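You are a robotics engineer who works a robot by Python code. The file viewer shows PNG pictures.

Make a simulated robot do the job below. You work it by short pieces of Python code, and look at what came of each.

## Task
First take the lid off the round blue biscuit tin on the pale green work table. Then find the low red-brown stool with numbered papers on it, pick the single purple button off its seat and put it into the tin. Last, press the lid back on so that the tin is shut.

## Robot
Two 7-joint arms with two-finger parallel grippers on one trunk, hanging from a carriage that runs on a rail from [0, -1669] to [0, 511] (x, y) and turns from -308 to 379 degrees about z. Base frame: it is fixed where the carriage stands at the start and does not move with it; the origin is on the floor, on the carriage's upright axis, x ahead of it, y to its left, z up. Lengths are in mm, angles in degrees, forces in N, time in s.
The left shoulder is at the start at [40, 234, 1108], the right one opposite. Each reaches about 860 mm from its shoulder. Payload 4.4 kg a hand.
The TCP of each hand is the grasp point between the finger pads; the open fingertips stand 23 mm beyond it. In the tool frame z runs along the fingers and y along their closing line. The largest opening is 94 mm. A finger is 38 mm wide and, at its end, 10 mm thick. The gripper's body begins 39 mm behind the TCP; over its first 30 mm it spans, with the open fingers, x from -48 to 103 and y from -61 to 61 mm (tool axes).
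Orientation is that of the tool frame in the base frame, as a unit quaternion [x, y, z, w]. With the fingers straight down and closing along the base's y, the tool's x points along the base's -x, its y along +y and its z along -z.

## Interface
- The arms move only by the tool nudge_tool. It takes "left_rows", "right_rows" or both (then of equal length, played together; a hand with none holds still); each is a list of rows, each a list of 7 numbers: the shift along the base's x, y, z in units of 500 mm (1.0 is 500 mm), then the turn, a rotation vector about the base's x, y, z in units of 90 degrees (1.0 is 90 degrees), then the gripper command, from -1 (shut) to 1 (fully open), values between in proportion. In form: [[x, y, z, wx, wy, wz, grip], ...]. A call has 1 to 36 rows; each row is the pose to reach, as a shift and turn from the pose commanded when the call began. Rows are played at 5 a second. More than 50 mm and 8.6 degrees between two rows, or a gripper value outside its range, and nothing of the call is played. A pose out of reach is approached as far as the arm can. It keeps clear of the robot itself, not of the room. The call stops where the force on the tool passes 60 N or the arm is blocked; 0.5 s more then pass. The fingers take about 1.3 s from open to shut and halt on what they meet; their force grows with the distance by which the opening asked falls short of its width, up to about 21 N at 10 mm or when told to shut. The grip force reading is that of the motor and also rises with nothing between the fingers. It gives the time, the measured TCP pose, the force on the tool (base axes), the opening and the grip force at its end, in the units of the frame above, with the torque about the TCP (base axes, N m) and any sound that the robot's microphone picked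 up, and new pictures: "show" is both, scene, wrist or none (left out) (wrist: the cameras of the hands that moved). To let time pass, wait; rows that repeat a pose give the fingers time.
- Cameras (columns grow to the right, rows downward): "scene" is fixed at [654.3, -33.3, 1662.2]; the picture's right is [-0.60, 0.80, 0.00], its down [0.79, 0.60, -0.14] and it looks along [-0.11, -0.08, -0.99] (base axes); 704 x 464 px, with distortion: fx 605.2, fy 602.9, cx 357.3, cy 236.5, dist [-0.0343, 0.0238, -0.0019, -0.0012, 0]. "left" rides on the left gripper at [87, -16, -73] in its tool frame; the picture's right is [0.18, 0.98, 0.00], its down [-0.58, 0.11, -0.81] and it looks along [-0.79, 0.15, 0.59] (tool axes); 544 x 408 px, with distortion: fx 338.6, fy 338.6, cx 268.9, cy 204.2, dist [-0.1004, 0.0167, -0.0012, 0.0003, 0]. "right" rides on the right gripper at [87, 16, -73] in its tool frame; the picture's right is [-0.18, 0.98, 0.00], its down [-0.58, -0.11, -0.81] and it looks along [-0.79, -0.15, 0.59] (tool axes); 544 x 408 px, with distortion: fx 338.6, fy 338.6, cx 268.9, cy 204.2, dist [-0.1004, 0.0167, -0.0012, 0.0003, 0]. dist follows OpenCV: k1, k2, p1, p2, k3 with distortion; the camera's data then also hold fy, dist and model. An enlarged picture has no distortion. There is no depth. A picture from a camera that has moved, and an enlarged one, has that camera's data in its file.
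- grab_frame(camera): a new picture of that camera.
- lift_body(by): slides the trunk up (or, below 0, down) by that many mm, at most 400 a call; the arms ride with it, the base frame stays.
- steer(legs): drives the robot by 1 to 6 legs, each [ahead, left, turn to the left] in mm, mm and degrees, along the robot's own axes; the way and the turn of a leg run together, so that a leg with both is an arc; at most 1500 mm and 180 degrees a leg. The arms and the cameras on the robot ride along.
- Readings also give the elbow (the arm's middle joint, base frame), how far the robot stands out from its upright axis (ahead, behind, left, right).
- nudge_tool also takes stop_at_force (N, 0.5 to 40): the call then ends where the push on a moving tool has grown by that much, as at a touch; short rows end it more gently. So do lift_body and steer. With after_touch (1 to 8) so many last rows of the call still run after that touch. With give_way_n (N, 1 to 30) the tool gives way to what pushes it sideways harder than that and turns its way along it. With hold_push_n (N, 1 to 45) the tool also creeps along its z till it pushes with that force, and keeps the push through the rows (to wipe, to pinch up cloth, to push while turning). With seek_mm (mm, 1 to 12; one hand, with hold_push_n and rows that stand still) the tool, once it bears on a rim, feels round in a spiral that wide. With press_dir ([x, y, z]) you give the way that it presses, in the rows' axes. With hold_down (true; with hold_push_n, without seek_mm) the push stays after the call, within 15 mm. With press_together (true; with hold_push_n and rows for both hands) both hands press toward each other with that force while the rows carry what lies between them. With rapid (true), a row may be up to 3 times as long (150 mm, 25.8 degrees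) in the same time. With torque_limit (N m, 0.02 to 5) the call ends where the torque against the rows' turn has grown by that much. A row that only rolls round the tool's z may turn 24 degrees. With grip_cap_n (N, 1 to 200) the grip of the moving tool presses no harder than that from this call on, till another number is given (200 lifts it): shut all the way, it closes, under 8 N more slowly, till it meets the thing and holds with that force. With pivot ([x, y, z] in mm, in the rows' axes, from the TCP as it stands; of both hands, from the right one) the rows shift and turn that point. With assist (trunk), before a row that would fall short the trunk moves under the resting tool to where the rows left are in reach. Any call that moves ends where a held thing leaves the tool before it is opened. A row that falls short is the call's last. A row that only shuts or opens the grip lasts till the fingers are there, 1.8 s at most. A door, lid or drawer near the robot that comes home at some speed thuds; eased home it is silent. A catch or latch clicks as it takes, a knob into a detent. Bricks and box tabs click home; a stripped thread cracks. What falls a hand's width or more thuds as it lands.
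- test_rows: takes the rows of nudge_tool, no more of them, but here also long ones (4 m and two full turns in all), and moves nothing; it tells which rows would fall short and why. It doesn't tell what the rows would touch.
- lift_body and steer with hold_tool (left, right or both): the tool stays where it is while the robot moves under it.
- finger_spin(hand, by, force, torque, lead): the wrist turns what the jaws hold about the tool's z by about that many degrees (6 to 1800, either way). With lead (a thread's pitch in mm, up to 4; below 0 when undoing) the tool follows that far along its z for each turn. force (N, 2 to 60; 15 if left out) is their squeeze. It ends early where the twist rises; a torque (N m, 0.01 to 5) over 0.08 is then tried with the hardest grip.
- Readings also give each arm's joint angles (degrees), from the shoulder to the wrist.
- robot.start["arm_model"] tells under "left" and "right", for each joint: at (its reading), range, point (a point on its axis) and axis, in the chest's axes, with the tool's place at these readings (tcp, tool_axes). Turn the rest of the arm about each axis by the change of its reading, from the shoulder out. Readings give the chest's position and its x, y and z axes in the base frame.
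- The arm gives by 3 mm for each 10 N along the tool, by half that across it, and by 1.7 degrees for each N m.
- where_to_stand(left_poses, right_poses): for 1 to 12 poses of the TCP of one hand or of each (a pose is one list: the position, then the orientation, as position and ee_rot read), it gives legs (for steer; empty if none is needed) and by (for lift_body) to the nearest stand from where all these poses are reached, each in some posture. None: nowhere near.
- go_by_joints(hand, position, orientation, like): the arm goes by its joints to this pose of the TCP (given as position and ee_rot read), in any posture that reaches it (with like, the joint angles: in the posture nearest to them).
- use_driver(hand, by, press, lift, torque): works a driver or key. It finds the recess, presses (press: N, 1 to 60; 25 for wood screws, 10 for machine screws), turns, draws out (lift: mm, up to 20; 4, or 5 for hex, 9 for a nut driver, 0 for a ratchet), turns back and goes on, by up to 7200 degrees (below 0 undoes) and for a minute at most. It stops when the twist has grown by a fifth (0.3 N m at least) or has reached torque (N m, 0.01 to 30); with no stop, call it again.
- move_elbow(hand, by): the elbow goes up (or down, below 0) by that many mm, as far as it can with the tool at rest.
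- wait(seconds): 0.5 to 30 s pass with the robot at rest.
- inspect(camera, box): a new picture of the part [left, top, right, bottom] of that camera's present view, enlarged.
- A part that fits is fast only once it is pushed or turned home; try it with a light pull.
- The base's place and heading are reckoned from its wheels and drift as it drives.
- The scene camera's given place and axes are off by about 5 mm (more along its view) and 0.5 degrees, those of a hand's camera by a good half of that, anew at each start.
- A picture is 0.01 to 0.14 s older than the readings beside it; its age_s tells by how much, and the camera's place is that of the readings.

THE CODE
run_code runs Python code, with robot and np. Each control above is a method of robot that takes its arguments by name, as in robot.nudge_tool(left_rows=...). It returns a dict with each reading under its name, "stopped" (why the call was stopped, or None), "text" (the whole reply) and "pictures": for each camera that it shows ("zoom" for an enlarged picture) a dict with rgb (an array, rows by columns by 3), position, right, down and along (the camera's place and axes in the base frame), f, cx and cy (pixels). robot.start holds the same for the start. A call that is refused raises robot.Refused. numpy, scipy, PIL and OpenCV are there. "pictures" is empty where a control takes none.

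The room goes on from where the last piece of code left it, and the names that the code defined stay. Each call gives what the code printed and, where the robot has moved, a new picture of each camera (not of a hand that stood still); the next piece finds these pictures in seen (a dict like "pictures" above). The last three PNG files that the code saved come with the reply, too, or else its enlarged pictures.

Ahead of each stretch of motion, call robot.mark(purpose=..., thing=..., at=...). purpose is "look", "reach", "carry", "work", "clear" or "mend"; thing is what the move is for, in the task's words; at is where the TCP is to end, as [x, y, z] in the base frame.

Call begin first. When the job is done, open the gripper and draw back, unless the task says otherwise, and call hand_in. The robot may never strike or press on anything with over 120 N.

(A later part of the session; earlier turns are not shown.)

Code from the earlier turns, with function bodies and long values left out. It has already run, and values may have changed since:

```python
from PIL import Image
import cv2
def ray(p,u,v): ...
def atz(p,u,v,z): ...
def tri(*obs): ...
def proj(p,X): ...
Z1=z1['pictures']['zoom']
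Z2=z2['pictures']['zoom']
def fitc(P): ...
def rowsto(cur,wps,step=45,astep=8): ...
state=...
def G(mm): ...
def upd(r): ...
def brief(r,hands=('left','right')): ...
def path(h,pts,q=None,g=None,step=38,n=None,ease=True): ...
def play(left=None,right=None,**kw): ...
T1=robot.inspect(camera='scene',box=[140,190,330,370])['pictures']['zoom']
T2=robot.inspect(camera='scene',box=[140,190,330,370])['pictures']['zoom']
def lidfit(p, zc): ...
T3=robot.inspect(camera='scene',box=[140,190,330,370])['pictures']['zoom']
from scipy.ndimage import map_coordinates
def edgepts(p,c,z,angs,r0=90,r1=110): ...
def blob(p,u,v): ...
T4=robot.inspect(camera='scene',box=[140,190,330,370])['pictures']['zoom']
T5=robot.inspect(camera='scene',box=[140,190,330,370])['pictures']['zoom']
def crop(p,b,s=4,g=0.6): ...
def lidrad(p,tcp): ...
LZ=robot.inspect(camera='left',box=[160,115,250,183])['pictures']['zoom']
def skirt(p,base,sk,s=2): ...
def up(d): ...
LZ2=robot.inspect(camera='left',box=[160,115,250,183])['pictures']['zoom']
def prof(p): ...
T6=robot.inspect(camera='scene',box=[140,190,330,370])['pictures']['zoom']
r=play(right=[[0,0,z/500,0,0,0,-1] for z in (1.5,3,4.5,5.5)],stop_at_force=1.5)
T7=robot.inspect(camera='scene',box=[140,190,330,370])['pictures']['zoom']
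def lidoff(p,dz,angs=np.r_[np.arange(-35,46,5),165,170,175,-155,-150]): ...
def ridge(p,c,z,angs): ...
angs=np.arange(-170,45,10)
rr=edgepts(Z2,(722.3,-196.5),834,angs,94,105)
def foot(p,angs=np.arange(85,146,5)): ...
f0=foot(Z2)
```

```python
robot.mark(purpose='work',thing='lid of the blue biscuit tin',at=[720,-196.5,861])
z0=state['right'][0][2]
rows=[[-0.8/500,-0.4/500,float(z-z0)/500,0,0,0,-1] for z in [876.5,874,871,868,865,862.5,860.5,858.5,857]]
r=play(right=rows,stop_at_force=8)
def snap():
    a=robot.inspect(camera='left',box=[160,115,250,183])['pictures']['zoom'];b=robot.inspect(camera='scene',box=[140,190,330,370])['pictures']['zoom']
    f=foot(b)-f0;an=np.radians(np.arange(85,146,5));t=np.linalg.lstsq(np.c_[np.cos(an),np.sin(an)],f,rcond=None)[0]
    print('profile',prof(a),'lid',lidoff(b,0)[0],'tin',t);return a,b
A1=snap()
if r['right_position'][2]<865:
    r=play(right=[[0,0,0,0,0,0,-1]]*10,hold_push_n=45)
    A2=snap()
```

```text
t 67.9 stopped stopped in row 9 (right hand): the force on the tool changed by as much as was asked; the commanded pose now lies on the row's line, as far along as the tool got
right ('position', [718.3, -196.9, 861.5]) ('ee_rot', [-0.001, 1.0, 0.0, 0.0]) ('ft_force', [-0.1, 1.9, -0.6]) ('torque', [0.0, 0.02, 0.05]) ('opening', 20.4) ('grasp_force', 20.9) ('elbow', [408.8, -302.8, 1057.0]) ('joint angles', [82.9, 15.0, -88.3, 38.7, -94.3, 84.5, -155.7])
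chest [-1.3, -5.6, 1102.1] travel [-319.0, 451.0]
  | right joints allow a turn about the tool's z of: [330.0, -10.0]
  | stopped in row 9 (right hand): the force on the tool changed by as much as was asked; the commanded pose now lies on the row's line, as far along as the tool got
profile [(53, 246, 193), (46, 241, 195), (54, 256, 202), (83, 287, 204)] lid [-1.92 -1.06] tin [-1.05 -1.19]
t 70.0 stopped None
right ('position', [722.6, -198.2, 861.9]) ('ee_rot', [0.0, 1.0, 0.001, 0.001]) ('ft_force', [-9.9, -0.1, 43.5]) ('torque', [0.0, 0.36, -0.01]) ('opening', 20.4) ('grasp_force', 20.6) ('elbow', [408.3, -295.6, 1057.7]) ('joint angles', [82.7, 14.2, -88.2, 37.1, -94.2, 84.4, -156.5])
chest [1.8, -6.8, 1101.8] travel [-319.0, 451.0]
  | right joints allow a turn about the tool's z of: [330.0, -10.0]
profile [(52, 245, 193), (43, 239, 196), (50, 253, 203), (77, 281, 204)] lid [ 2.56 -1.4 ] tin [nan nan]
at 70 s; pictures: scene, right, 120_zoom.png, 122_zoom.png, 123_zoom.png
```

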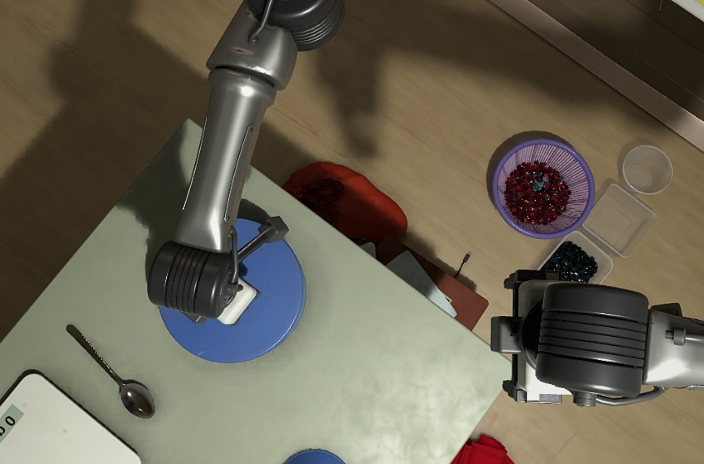

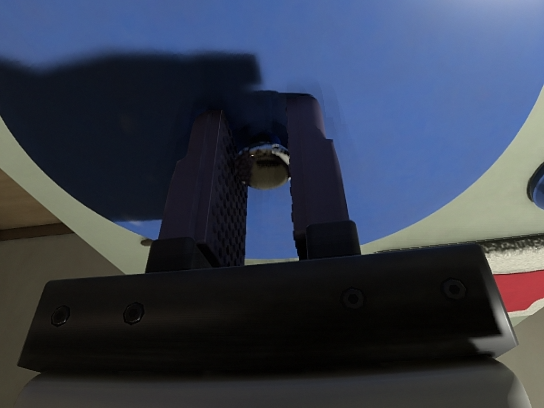

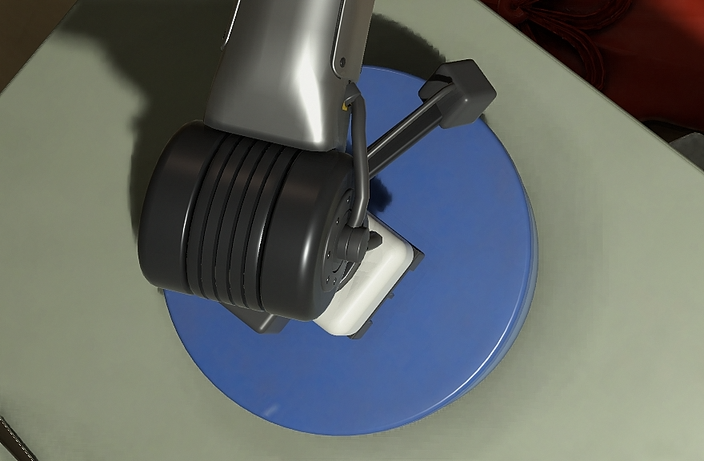

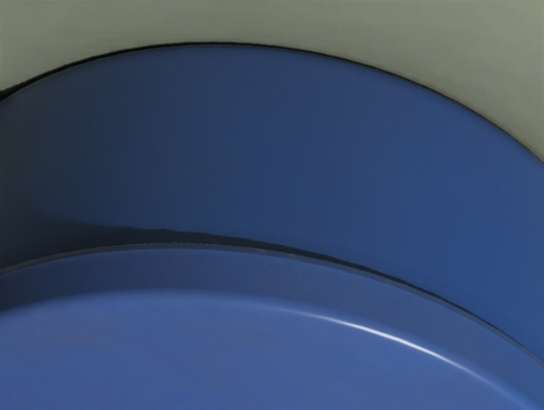

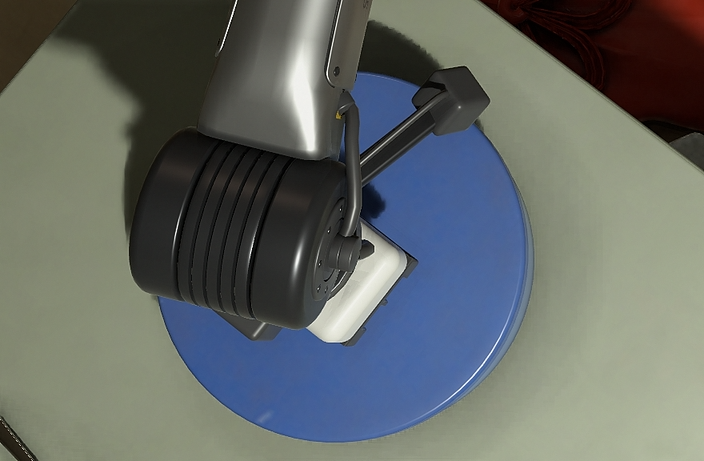

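```python
print(r['text'][-600:]); print([k for k in r.keys()])
def foot2(p,c,angs=np.arange(85,146,5)):
    b=cv2.GaussianBlur(p['rgb'][...,2].astype(float)-p['rgb'][...,1],(0,0),0.8);out=[]
    for a in angs:
        rs=np.arange(95,102,0.05);v=0
        for da in np.linspace(-2,2,9):
            t=np.radians(a+da);X=np.c_[722.3+c[0]+rs*np.cos(t),-196.5+c[1]+rs*np.sin(t),np.full(len(rs),752)]
            uv=proj(p,X);v=v+map_coordinates(b,[uv[:,1],uv[:,0]],order=1)/9
        i=np.where(v>v[-15:].mean()+12)[0];out.append(rs[i.max()] if len(i) else np.nan)
    an=np.radians(angs);return np.array(c)+np.linalg.lstsq(np.c_[np.cos(an),np.sin(an)],np.array(out)-f0,rcond=None)[0]
for n,p,c in(('15N',T4,(0,0)),('28N',T5,(1,0)),('8N',A1[1],(-1,-1)),('45N',A2[1],(3,-1.4))):
    t=foot2(p,c);l=lidoff(p,0)[0];print(n,'tin',t,'lid',l,'rel',l-t)
Image.fromarray(np.vstack([np.hstack([LZ['rgb'],LZ2['rgb']]),np.hstack([A1[0]['rgb'],A2[0]['rgb']])])).save('a.png')
```

```text
ee_rot: [0.0, 1.0, 0.001, 0.001]
right_ft_force: [-9.9, -0.1, 43.5]
right_mean force: [-8.21, 0.26, 33.84]
right_torque: [0.0, 0.36, -0.01]
right_opening: 20.4
right_grasp_force: 20.6
right_joint angles: [82.7, 14.2, -88.2, 37.1, -94.2, 84.4, -156.5]
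right_elbow: [408.3, -295.6, 1057.7]
right joints allow a turn about the tool's z of: [330.0, -10.0]
trunk travel left (down, up): [-319.0, 451.0]
robot x, y, heading: [2.1, -7.8, 0.4]
stands out: [771.0, 94.0, 450.0, 364.0]
chest position: [1.8, -6.8, 1101.8]
chest axes: [[0.9999, 0.0102, 0.002], [-0.0102, 0.9999, -0.0009], [-0.002, 0.0009, 1.0]]
['stopped', 'text', 'time', 'left_position', 'left_ee_rot', 'left_ft_force', 'left_mean force', 'left_torque', 'left_opening', 'left_grasp_force', 'left_joint angles', 'left_elbow', 'right_position', 'right_ee_rot', 'right_ft_force', 'right_mean force', 'right_torque', 'right_opening', 'right_grasp_force', 'right_joint angles', 'right_elbow', "right joints allow a turn about the tool's z of", 'trunk travel left (down, up)', 'robot x, y, heading', 'stands out', 'chest position', 'chest axes', 'pictures']
15N tin [ 0.18 -0.19] lid [-0.41 -0.57] rel [-0.59 -0.39]
28N tin [ 1.38 -0.19] lid [ 1.78 -0.59] rel [ 0.4  -0.41]
8N tin [-1.05 -1.2 ] lid [-1.92 -1.06] rel [-0.87  0.14]
45N tin [ 2.98 -1.38] lid [ 2.56 -1.4 ] rel [-0.43 -0.02]
at 70 s; pictures: a.png
```

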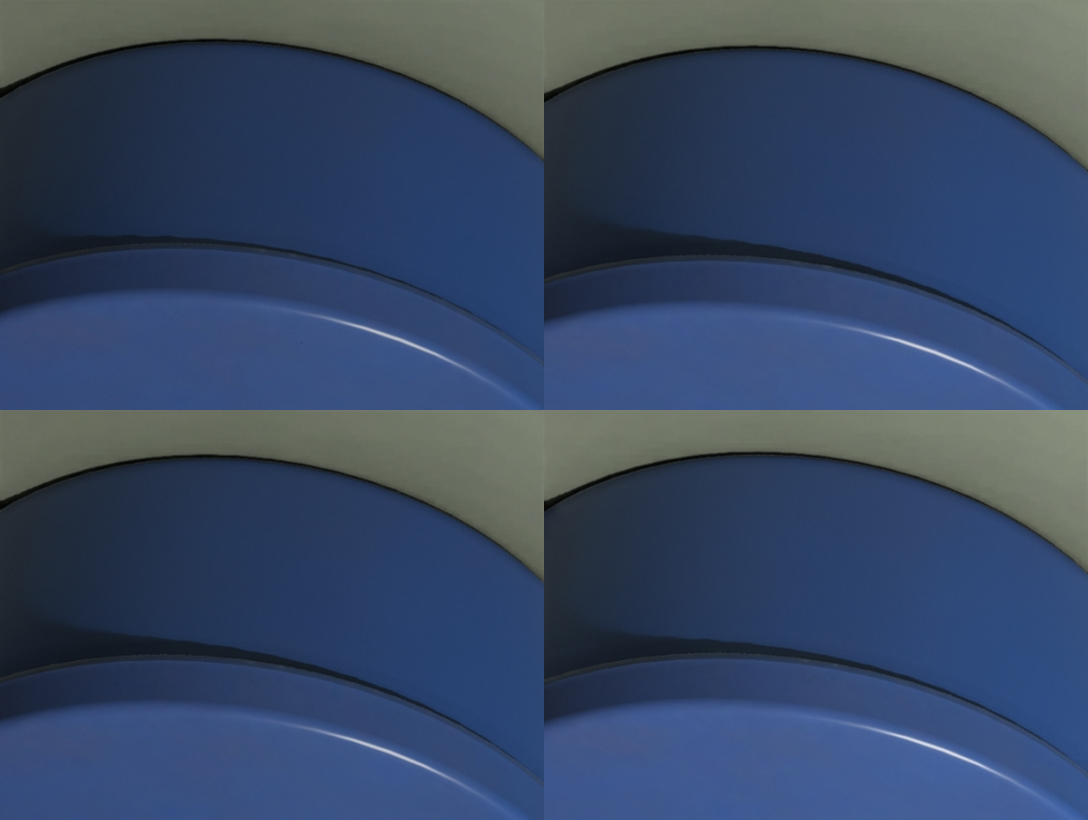

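```python
r=play(right=[[0,0,z/500,0,0,0,-1] for z in (5,11,17,21,21,21)])
f=r['right_mean force'][2] if 'right_mean force' in r else r['right_ft_force'][2]
print('F',f)
r=play(right=[[0,0,z/500,0,0,0,-1] for z in np.arange(0.8,max(f,0)/1.9+5.1,0.8)],stop_at_force=float(max(1.5,f+3.0)))
A3=snap()
```

```text
t 71.3 stopped None
right ('position', [720.7, -197.1, 862.5]) ('ee_rot', [0.0, 1.0, 0.0, 0.001]) ('ft_force', [0.7, 0.4, 2.6]) ('torque', [0.11, 0.06, 0.0]) ('opening', 20.4) ('grasp_force', 20.3) ('elbow', [410.6, -301.3, 1054.7]) ('joint angles', [82.9, 14.6, -88.3, 37.9, -94.3, 84.5, -156.0])
chest [0.2, -5.5, 1102.0] travel [-319.0, 451.0]
  | right joints allow a turn about the tool's z of: [330.0, -10.0]
F 2.58
t 73.2 stopped None
right ('position', [719.2, -197.3, 865.6]) ('ee_rot', [0.0, 1.0, -0.002, 0.0]) ('ft_force', [0.0, -0.6, -1.2]) ('torque', [-0.02, 0.02, 0.02]) ('opening', 20.4) ('grasp_force', 21.0) ('elbow', [406.4, -304.0, 1061.9]) ('joint angles', [83.2, 14.9, -88.3, 38.7, -94.3, 84.9, -155.7])
chest [-0.1, -5.8, 1101.8] travel [-319.0, 451.0]
  | right joints allow a turn about the tool's z of: [330.0, -10.0]
profile [(53, 259, 206), (46, 254, 208), (55, 269, 214), (83, 298, 215)] lid [-0.72 -1.76] tin [-1.03 -1.58]
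at 73 s; pictures: scene, right, 127_zoom.png, 128_zoom.png
```

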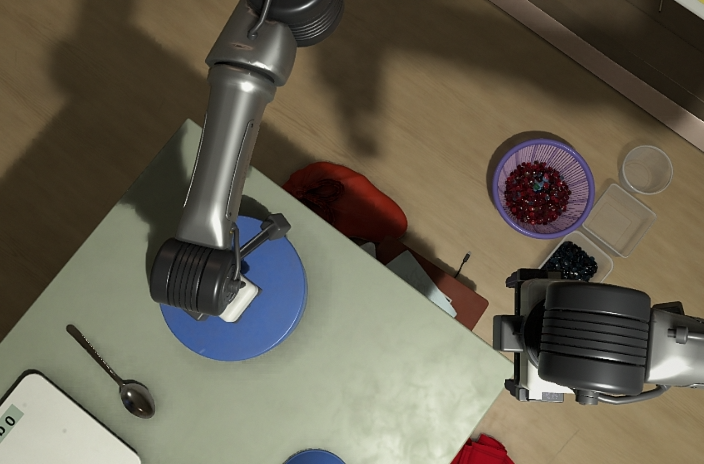

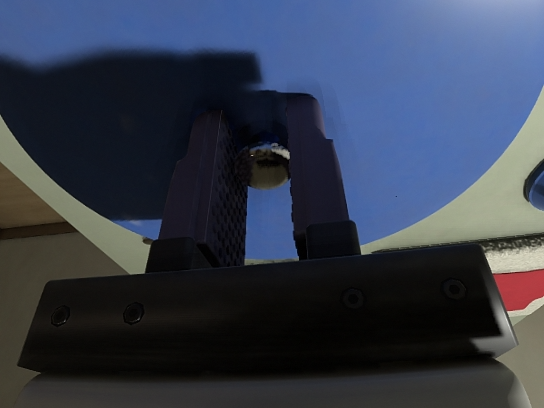

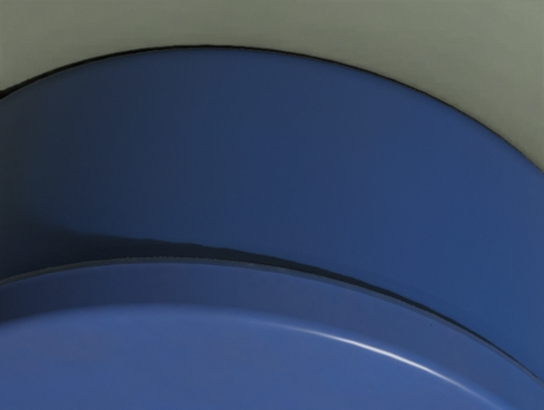

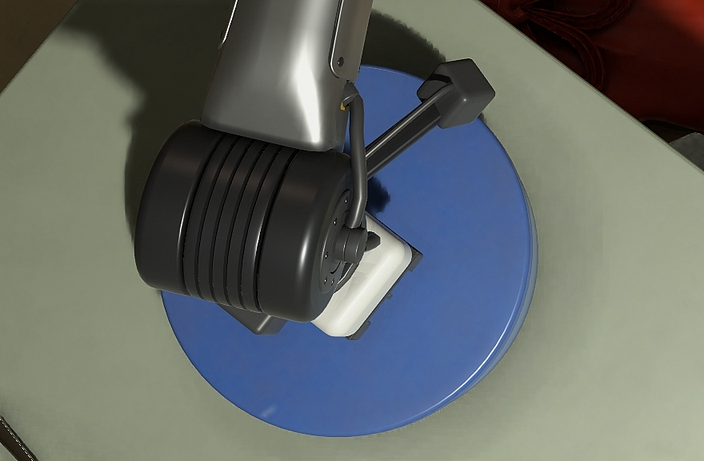

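```python
robot.mark(purpose='work',thing='lid of the blue biscuit tin',at=[719,-197,859])
r=play(right=[[0,0,-2/500,0,0,0,-1],[0,0,-4/500,0,0,0,-1],[0,0,-4/500,0,0,0,G(36)]])
A4=snap()
r=play(right=[[-min(i,5)*0.6/500,0,0,0,0,0,G(36)] for i in range(1,11)],hold_push_n=35)
A5=snap()
```

```text
t 74.3 stopped None
right ('position', [719.2, -198.0, 863.4]) ('ee_rot', [0.001, 1.0, -0.002, 0.001]) ('ft_force', [0.4, -0.2, -0.7]) ('torque', [0.0, -0.04, -0.02]) ('opening', 35.9) ('grasp_force', 0.0) ('elbow', [411.4, -299.9, 1055.2]) ('joint angles', [83.0, 14.8, -88.3, 38.1, -94.3, 84.6, -156.0])
chest [-0.0, -5.8, 1101.8] travel [-319.0, 451.0]
  | right joints allow a turn about the tool's z of: [330.0, -10.0]
  | heard: snap
profile [(53, 250, 197), (46, 248, 202), (55, 262, 207), (83, 292, 209)] lid [-1.06 -2.16] tin [-1.01 -1.58]
t 76.5 stopped None
right ('position', [719.7, -197.7, 860.7]) ('ee_rot', [-0.001, 1.0, 0.0, 0.002]) ('ft_force', [-5.7, -1.7, 34.3]) ('torque', [0.0, 0.29, -0.07]) ('opening', 35.9) ('grasp_force', 0.1) ('elbow', [412.8, -304.0, 1055.1]) ('joint angles', [82.7, 15.1, -88.3, 38.9, -94.3, 84.3, -155.5])
chest [1.6, -7.2, 1101.2] travel [-319.0, 451.0]
  | right joints allow a turn about the tool's z of: [330.0, -10.0]
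profile [(42, 239, 197), (35, 238, 203), (44, 251, 207), (73, 282, 209)] lid [-0.29 -2.07] tin [-0.24 -1.5 ]
at 77 s; pictures: scene, right, 132_zoom.png, 134_zoom.png, 135_zoom.png
```

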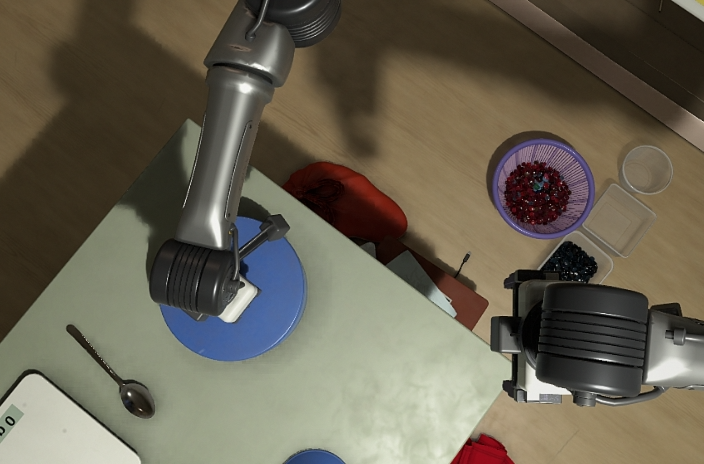

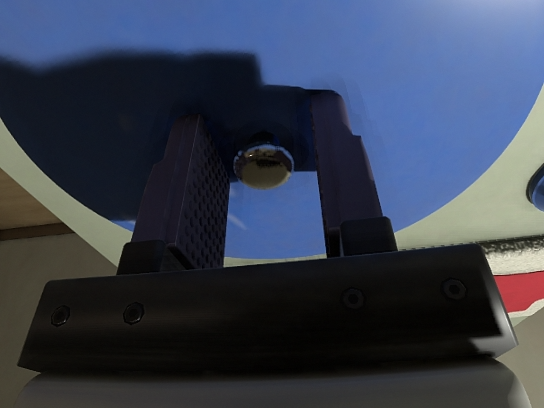

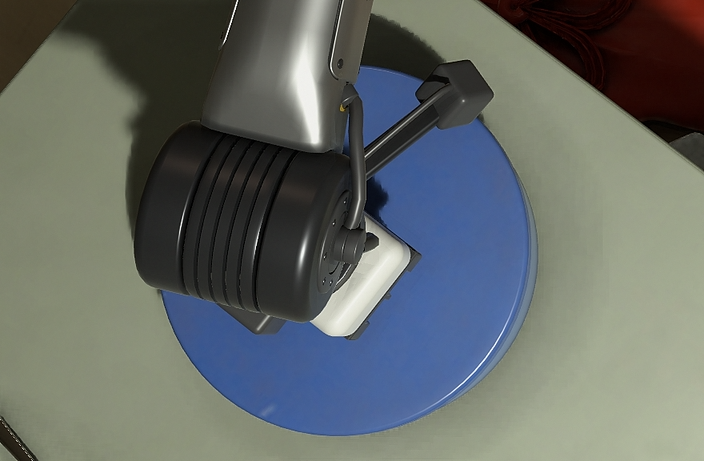

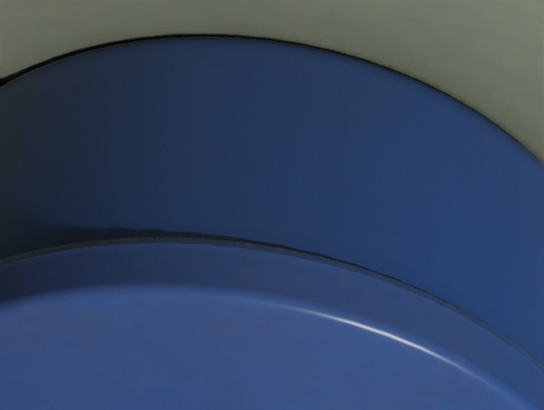

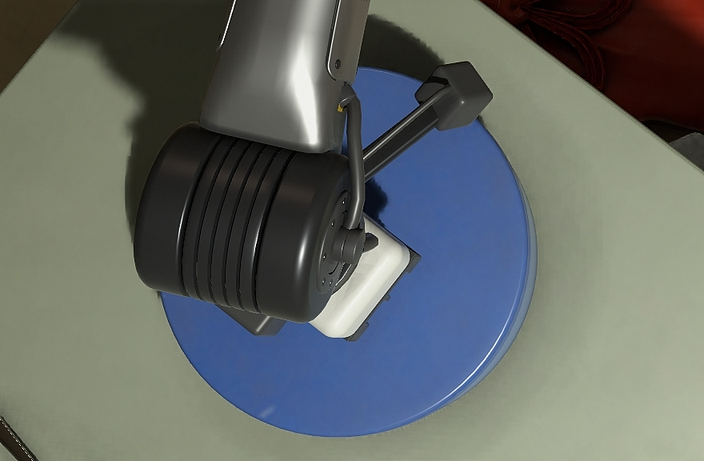

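```python
robot.mark(purpose='clear',thing='lid of the blue biscuit tin',at=[520,-300,1020])
rows=path('right',[[719,-198,905],[700,-208,960],[520,-300,1020]],None,1.0,step=34)
print(robot.test_rows(right_rows=rows)['text'])
r=play(right=rows)
A6=snap()
st_=robot.inspect(camera='scene',box=[380,220,520,340])['pictures']['zoom']
LL5=robot.inspect(camera='left',box=[120,110,290,240])['pictures']['zoom']
Image.fromarray(np.hstack([Z2['rgb'],A6[1]['rgb']])).save('a.png')
Image.fromarray(np.hstack([Z1['rgb'],st_['rgb']])).save('b.png')
Image.fromarray(LL5['rgb']).save('c.png')
```

```text
every row is in reach
t 79.4 stopped None
right ('position', [517.4, -300.5, 1002.2]) ('ee_rot', [-0.001, 1.0, -0.001, 0.001]) ('ft_force', [-1.3, -0.6, 0.1]) ('torque', [0.02, 0.0, -0.03]) ('opening', 92.0) ('grasp_force', 0.1) ('elbow', [285.6, -523.4, 1115.7]) ('joint angles', [92.0, 55.0, -82.7, 104.0, -86.8, 98.4, -130.1])
chest [-0.8, -6.2, 1102.5] travel [-319.0, 451.0]
  | right joints allow a turn about the tool's z of: [300.0, -40.0]
profile [(51, 247, 196), (44, 246, 202), (53, 260, 207), (82, 291, 209)] lid [-1.79 -1.96] tin [-1.76 -1.37]
at 79 s; pictures: scene, right, a.png, b.png, c.png
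```

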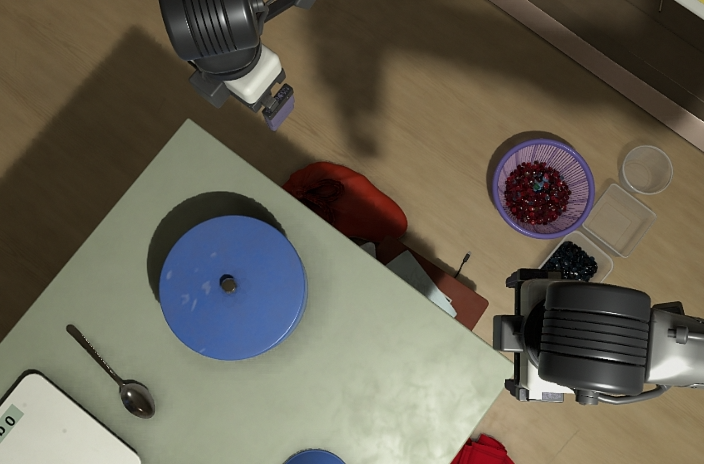

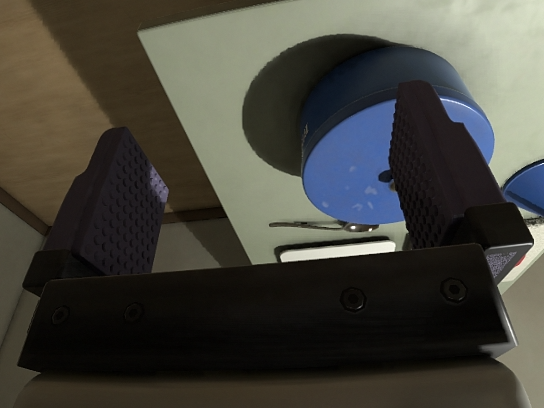

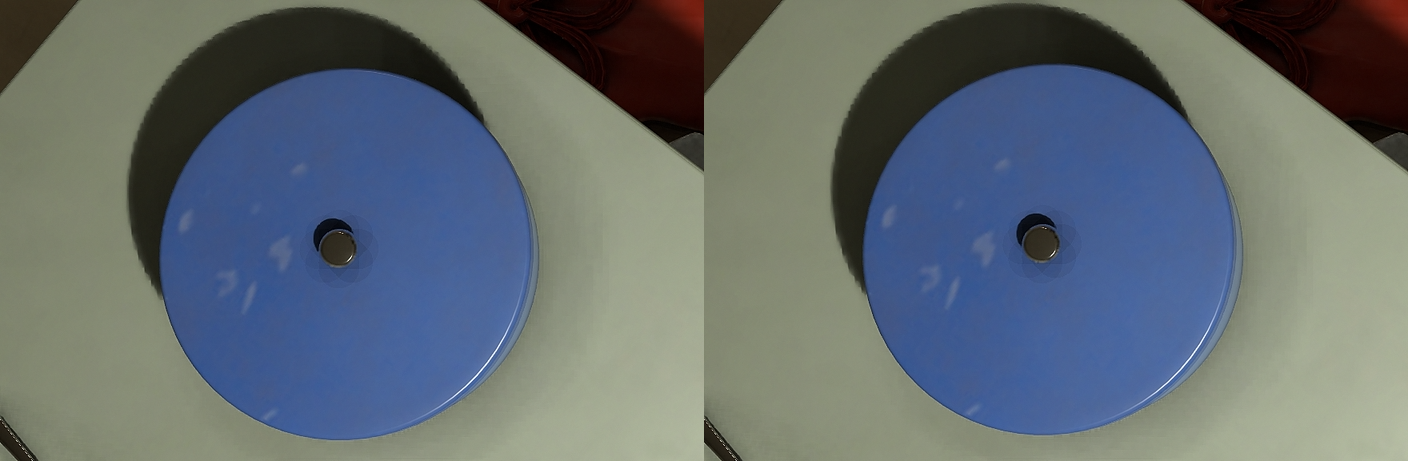

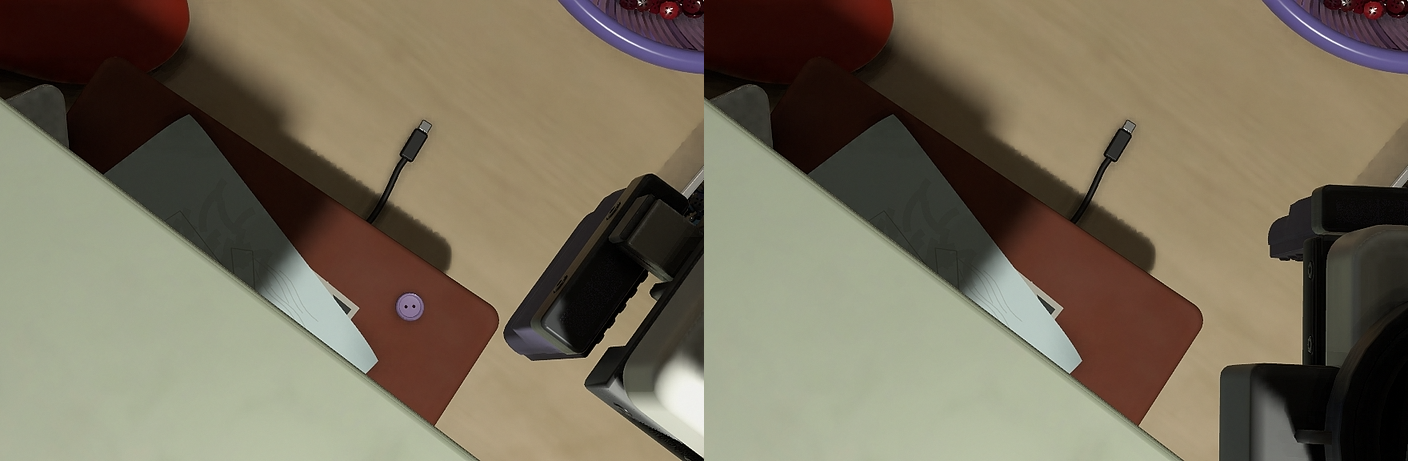

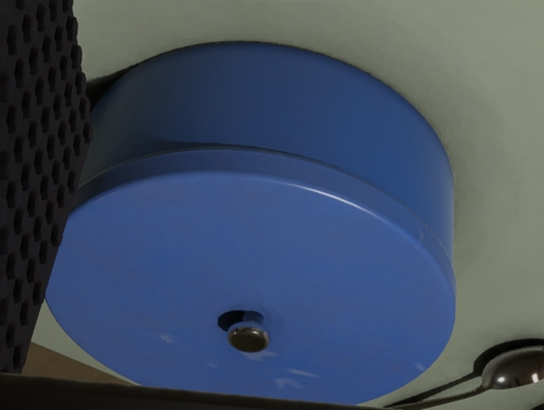

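Request:
hand_in()

```text
Handed in.
```

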